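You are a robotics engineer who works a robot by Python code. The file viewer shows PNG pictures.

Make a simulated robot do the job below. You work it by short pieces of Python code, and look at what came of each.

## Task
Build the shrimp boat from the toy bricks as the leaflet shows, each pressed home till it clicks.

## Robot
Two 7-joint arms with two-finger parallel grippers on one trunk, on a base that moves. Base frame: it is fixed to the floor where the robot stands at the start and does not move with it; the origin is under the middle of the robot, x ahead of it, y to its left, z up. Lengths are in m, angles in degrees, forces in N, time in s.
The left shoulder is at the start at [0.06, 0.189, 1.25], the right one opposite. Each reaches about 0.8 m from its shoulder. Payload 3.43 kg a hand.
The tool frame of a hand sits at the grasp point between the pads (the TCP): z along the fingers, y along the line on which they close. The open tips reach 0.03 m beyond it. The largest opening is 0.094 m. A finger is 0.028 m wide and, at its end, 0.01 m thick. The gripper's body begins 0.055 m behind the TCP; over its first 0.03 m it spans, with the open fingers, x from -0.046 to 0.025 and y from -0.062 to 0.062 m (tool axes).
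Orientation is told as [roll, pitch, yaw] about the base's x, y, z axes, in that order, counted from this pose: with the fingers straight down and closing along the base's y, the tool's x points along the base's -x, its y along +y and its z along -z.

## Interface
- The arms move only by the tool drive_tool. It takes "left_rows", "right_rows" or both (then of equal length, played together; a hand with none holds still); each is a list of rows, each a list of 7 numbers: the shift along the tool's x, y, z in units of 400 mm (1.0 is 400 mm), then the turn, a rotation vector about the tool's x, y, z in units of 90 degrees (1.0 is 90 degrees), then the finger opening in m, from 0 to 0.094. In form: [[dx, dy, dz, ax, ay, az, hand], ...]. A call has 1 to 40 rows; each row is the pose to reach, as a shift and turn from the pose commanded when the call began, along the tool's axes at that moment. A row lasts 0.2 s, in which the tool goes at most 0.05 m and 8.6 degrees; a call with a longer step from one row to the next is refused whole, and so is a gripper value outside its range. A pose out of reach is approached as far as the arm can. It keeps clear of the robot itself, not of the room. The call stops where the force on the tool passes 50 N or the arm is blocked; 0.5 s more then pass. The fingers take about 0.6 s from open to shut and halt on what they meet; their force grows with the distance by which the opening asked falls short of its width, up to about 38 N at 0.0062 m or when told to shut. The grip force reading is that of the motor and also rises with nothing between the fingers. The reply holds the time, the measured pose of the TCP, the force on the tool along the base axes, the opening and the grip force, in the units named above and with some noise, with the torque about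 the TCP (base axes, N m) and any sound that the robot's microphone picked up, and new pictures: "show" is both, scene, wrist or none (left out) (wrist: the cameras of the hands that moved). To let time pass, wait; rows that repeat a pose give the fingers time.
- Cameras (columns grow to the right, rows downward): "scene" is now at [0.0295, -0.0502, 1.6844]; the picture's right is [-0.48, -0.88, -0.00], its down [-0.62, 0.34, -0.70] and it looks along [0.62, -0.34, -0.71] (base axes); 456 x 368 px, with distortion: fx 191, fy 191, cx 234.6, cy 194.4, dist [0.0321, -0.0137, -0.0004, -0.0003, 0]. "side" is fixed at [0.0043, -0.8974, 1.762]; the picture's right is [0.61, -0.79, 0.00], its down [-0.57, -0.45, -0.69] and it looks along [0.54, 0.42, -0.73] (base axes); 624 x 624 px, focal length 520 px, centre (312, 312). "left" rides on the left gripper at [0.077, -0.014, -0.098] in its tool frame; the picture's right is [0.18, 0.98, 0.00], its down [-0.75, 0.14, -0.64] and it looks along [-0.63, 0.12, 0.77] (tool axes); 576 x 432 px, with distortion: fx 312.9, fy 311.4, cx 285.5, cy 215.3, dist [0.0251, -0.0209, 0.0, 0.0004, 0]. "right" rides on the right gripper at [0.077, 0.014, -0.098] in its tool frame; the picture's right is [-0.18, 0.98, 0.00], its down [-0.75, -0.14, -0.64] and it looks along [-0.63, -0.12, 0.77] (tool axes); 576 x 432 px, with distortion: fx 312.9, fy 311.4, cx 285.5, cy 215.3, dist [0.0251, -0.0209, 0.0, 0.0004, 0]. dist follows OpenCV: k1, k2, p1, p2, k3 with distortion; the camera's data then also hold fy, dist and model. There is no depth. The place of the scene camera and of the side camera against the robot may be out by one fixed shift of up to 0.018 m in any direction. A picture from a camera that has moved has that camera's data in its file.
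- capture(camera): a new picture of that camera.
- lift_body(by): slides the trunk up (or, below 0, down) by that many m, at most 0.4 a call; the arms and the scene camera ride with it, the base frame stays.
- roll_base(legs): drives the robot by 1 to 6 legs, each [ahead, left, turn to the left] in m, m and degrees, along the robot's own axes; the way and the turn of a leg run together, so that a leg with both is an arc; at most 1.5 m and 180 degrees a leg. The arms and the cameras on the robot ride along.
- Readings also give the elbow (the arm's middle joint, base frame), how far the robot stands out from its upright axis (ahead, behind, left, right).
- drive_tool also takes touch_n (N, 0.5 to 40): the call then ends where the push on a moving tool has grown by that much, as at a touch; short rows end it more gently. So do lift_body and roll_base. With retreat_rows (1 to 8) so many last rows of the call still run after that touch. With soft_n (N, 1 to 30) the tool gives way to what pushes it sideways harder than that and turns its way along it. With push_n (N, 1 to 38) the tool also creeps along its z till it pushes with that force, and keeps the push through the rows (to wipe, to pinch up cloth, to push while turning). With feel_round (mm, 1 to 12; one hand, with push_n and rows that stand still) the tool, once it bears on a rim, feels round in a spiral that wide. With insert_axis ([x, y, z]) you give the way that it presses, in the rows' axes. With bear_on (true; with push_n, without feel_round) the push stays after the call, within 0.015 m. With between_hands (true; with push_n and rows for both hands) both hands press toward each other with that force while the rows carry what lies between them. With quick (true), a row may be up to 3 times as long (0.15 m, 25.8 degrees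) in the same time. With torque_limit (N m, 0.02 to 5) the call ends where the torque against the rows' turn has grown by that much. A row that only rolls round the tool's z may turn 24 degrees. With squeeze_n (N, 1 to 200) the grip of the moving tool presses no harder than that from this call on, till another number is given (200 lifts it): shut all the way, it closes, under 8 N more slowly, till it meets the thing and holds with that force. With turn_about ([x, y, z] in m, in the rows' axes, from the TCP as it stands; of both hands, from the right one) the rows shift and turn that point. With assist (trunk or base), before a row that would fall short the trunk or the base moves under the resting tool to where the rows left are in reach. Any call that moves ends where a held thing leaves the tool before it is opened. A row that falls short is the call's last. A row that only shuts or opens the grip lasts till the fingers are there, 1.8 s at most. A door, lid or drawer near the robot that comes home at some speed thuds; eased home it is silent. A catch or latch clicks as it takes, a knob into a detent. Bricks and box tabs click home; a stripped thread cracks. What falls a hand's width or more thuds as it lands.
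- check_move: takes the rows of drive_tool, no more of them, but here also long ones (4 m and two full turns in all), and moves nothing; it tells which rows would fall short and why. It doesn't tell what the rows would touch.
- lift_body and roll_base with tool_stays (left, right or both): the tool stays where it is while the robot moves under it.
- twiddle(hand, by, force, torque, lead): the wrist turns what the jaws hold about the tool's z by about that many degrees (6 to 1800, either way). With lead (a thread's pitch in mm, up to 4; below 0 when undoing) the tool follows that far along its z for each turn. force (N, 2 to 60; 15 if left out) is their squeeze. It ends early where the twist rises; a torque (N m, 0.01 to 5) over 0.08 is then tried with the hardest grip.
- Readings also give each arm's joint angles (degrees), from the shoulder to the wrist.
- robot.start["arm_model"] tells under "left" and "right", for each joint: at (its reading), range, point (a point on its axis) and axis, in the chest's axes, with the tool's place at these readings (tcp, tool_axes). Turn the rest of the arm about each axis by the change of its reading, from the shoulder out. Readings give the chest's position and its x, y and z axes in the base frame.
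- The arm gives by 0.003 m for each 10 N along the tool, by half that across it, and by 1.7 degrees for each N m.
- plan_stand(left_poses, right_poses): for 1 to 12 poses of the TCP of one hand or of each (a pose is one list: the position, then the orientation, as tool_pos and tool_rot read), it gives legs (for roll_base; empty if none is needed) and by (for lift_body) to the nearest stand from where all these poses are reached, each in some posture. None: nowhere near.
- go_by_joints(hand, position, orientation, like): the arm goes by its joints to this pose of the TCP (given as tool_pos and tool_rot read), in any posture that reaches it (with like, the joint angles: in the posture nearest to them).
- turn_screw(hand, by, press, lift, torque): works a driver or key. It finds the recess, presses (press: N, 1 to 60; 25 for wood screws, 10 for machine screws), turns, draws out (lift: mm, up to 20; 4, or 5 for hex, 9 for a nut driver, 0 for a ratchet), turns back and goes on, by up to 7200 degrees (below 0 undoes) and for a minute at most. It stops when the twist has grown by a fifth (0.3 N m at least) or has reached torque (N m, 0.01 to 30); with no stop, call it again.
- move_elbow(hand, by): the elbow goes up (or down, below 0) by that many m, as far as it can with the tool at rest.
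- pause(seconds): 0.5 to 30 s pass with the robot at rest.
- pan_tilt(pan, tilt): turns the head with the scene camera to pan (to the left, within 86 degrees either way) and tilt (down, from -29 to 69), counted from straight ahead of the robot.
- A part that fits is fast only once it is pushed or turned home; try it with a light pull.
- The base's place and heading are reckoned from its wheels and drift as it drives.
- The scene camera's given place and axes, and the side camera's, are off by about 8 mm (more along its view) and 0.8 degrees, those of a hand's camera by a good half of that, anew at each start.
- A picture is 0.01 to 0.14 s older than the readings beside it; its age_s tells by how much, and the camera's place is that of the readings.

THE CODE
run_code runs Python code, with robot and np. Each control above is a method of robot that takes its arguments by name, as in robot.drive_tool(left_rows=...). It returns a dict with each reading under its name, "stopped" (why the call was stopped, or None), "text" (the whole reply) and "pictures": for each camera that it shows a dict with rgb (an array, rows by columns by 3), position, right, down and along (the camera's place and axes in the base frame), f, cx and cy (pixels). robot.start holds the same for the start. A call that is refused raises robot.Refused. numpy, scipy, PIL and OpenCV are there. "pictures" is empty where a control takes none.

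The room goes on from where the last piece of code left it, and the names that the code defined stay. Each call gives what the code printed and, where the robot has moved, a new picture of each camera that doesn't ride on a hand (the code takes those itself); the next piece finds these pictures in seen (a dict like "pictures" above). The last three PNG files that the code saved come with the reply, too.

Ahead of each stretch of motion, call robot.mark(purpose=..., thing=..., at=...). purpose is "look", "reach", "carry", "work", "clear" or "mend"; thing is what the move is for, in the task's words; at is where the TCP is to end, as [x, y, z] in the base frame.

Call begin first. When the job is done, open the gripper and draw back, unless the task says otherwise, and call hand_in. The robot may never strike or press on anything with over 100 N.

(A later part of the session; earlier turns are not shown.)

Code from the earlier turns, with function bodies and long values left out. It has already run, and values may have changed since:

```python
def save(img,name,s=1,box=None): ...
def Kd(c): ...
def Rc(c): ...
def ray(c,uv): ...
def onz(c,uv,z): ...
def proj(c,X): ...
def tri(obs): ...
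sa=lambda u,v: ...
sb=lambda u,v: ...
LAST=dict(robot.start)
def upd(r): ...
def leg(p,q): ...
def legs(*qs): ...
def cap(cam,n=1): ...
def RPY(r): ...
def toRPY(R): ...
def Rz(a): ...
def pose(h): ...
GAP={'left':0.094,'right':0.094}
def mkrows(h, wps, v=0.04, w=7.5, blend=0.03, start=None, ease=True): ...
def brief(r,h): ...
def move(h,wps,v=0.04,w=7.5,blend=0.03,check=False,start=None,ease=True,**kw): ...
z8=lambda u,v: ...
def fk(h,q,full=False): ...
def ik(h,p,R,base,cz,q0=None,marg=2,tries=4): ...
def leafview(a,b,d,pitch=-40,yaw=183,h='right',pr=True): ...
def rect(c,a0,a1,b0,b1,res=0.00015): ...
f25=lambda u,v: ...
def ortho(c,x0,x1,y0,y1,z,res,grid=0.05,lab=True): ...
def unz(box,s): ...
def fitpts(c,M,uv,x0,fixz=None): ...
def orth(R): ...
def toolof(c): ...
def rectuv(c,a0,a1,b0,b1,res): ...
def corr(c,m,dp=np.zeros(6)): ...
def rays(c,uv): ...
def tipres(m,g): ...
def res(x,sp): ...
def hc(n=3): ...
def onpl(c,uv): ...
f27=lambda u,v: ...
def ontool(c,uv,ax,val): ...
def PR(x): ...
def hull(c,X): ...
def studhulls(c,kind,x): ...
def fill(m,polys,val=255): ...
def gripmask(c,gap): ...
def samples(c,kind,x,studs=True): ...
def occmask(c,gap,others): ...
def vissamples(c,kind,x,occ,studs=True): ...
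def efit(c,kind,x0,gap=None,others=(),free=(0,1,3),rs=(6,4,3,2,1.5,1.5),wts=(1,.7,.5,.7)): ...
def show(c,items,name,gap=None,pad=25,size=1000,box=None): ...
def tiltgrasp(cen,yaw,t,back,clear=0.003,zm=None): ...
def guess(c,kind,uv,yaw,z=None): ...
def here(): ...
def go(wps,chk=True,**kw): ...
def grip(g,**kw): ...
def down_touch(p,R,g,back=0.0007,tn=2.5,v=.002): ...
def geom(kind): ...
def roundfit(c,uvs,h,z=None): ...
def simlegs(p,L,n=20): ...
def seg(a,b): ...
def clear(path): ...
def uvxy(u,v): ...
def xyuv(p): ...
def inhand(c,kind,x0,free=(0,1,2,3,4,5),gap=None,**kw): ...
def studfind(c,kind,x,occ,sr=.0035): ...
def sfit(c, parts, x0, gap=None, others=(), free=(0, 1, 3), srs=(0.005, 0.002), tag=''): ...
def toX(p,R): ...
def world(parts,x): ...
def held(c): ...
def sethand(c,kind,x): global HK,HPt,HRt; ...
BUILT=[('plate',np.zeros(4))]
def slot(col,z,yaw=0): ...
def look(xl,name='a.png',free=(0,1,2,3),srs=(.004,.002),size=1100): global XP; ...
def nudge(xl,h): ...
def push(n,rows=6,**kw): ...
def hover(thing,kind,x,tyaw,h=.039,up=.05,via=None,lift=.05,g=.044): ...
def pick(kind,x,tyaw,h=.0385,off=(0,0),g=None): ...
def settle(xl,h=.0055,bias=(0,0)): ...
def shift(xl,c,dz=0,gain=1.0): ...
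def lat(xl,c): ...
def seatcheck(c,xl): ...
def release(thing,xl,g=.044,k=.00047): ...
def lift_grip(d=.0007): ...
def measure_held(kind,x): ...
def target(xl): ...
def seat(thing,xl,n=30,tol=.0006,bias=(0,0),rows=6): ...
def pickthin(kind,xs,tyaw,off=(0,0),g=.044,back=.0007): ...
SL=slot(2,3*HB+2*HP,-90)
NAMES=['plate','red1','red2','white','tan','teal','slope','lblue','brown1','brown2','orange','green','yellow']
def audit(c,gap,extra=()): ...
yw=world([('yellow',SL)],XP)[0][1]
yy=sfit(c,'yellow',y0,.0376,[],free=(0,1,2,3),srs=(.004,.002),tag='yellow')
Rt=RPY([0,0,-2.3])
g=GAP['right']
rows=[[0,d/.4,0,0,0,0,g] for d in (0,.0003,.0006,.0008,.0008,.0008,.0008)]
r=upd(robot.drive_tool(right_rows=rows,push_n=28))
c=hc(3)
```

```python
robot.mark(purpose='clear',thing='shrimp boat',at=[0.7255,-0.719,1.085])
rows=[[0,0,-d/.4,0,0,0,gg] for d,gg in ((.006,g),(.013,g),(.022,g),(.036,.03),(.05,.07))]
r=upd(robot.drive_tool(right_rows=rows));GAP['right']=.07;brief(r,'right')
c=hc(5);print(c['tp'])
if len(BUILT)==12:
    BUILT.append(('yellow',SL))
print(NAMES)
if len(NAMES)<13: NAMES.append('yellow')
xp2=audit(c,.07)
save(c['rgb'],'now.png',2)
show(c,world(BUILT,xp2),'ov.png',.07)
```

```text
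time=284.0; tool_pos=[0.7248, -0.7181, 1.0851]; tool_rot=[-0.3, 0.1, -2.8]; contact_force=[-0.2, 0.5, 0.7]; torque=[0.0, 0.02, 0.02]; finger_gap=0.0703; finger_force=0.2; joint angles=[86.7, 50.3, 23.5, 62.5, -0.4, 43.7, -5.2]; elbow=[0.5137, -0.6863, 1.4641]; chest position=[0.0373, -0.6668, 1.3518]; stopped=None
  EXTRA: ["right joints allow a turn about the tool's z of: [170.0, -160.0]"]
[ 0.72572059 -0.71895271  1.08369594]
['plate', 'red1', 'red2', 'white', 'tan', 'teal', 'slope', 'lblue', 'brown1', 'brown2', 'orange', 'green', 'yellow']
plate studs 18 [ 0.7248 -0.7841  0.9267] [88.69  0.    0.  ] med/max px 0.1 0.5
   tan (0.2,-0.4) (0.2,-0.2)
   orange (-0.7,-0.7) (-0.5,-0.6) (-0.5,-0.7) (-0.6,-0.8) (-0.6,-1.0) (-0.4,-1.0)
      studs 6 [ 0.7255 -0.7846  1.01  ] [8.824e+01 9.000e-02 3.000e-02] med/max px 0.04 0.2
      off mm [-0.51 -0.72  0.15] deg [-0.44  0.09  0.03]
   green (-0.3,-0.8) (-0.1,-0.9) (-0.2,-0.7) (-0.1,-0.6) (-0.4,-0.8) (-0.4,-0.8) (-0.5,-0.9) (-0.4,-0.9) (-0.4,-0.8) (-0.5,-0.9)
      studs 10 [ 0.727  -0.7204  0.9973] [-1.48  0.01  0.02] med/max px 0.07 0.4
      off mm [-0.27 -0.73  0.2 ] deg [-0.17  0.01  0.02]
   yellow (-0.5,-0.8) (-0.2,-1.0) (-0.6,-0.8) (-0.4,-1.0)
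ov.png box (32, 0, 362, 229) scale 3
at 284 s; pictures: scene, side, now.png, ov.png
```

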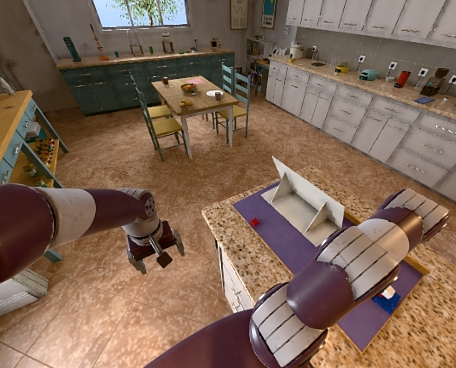

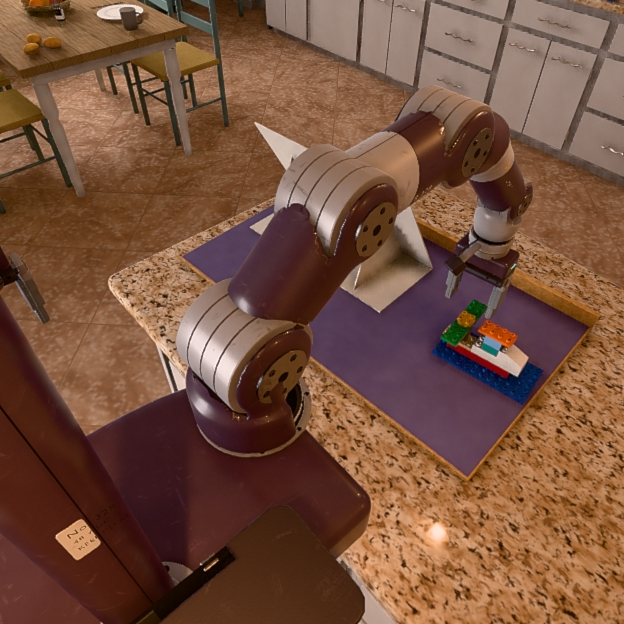

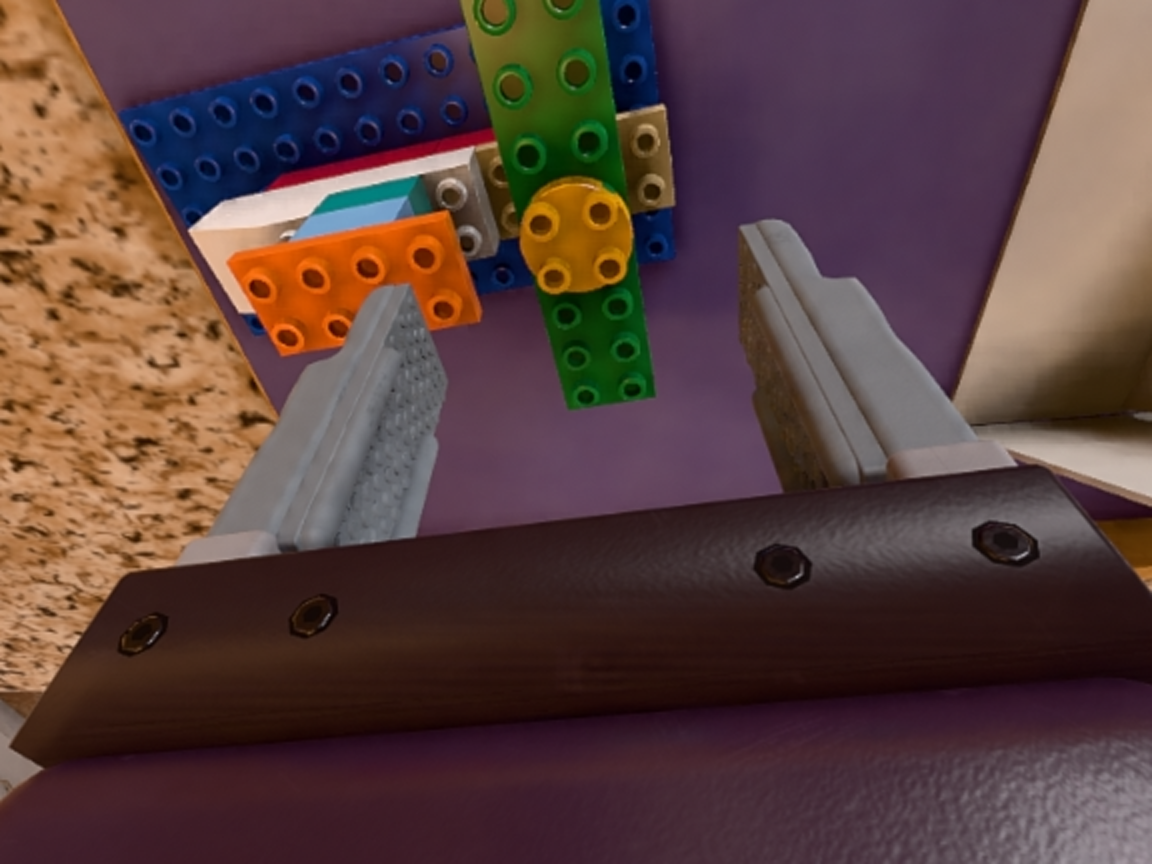

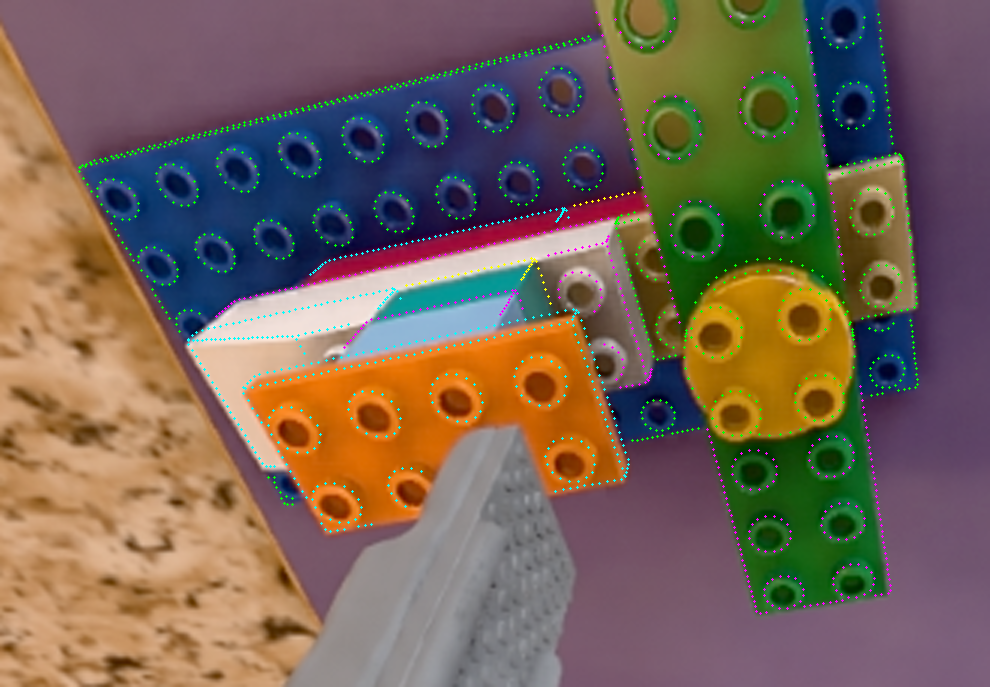

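```python
Wp=world(BUILT,xp2)
yy=sfit(c,'yellow',Wp[-1][1],.07,[],free=(0,1,2,3),srs=(.004,.002),tag='yellow');print((yy[:3]-Wp[-1][1][:3])*1000)
robot.mark(purpose='clear',thing='shrimp boat',at=[0.58,-0.74,1.12])
r=go([([0.70,-0.722,1.11],Rt,.094),([0.58,-0.74,1.12],Rt,.094)])
c=hc(6);print(c['tp'])
xp3=audit(c,.094)
save(c['rgb'],'now.png',2)
show(c,world(BUILT,xp3),'ov.png',.094)
```

```text
yellow studs 4 [ 0.7264 -0.7204  1.0053] [-1.85  0.    0.  ] med/max px 0.1 0.2
[ 0.1431031  -0.23943632  1.80539178]
time=285.4; tool_pos=[0.5785, -0.7402, 1.1219]; tool_rot=[0.2, -0.3, -2.3]; contact_force=[0.1, 0.2, 0.2]; torque=[0.01, 0.02, 0.01]; finger_gap=0.0942; finger_force=0.1; joint angles=[93.8, 19.7, 38.2, 96.0, 0.6, 25.8, -13.6]; elbow=[0.4304, -0.7004, 1.5553]; chest position=[0.0363, -0.6673, 1.3514]; stopped=None
  EXTRA: ["right joints allow a turn about the tool's z of: [180.0, -150.0]"]
[ 0.57850251 -0.7391024   1.12049733]
plate studs 15 [ 0.7241 -0.7824  0.9272] [88.63  0.    0.  ] med/max px 0.08 0.2
   white (0.1,0.0) (-0.2,0.1)
   tan (-0.4,-0.1) (0.2,0.4)
   green (-0.1,-0.8) (-0.0,-0.7) (-0.1,-0.7) (-0.0,-0.6)
   yellow (-0.4,-0.4) (-0.3,-0.8)
ov.png box (172, 125, 393, 285) scale 4
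at 285 s; pictures: scene, side, now.png, ov.png
```

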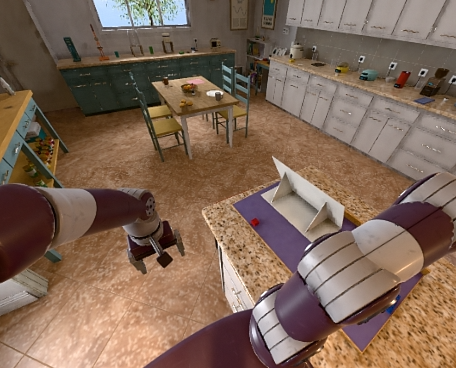

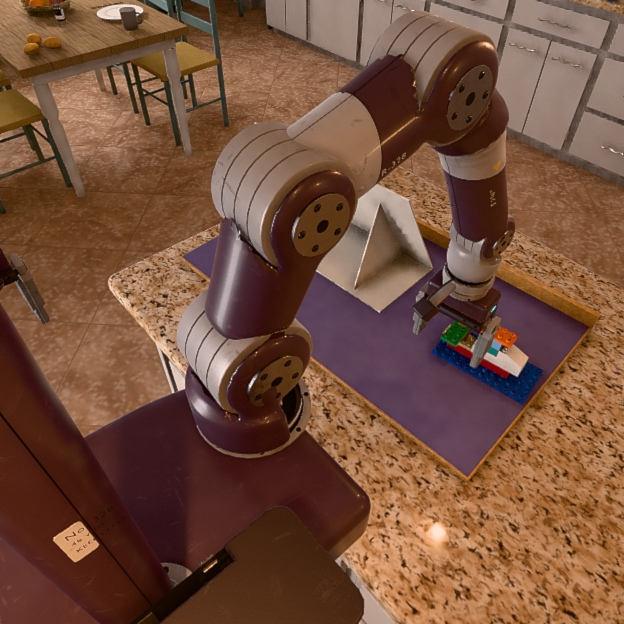

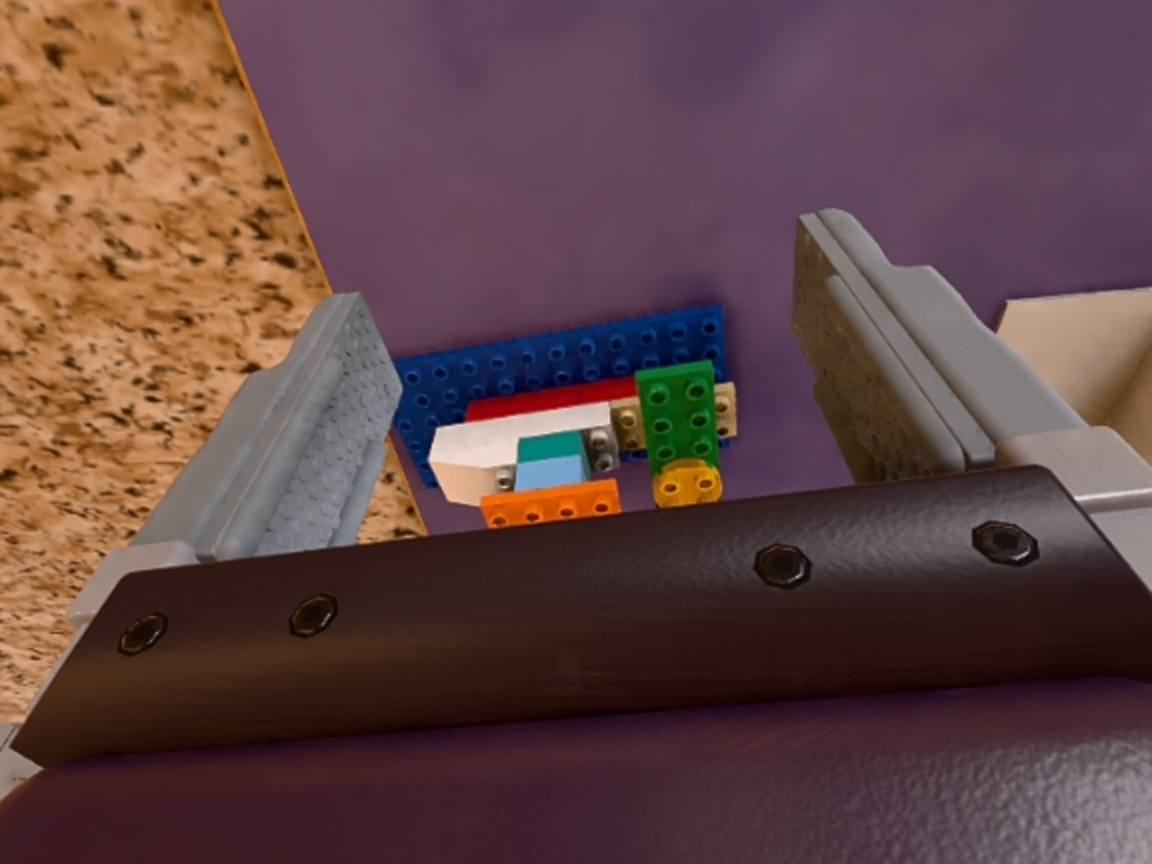

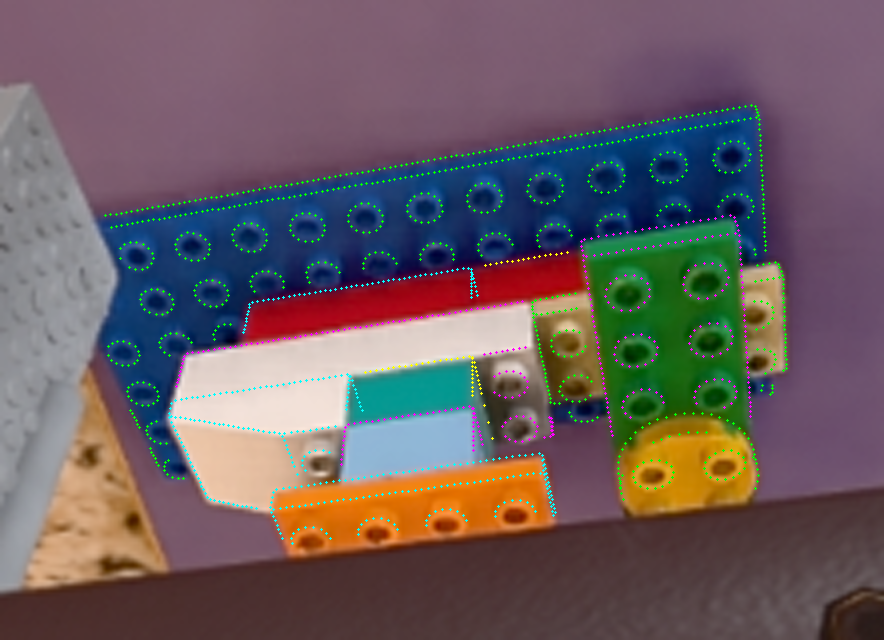

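```python
c=hc(12)
save(c['rgb'],'z1.png',12,(300,170,385,262))
Wp=world(BUILT,xp3)
gfit=sfit(c,'green',Wp[-2][1],.094,[Wp[-1]],free=(0,1),srs=(.004,.002),tag='green')
y0=Wp[-1][1].copy();y0[:2]+=gfit[:2]-Wp[-2][1][:2]
yz=sfit(c,'yellow',y0,.094,[],free=(1,2),srs=(.004,.002),tag='yellow');print('yellow height over seat mm',(yz[2]-y0[2])*1000)
import os,glob
print(os.getcwd(),[f for f in sorted(glob.glob('*.png'),key=os.path.getmtime)])
```

```text
green studs 4 [ 0.7264 -0.7185  0.9976] [-1.37  0.    0.  ] med/max px 0.05 0.1
yellow studs 2 [ 0.7264 -0.7187  1.0039] [-1.37  0.    0.  ] med/max px 0.11 0.1
yellow height over seat mm -0.09192605945185228
/workdir/runs/start0 ['c.png', 'a.png', 'b.png', 'side_z.png', 'scene_z.png', 'now.png', 'ov.png', 'z1.png']
at 285 s; pictures: z1.png
```

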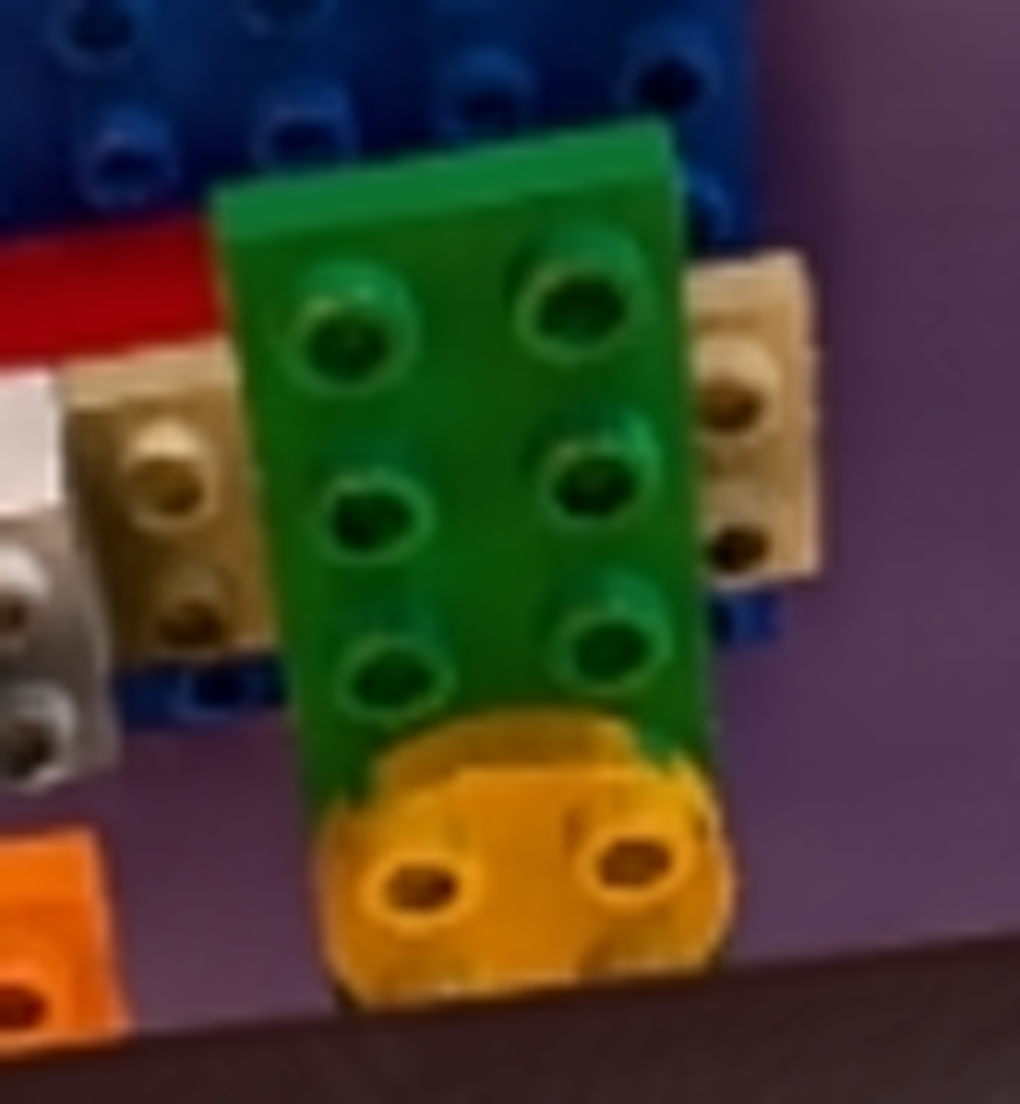

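Request:
hand_in()

```text
Handed in.
```

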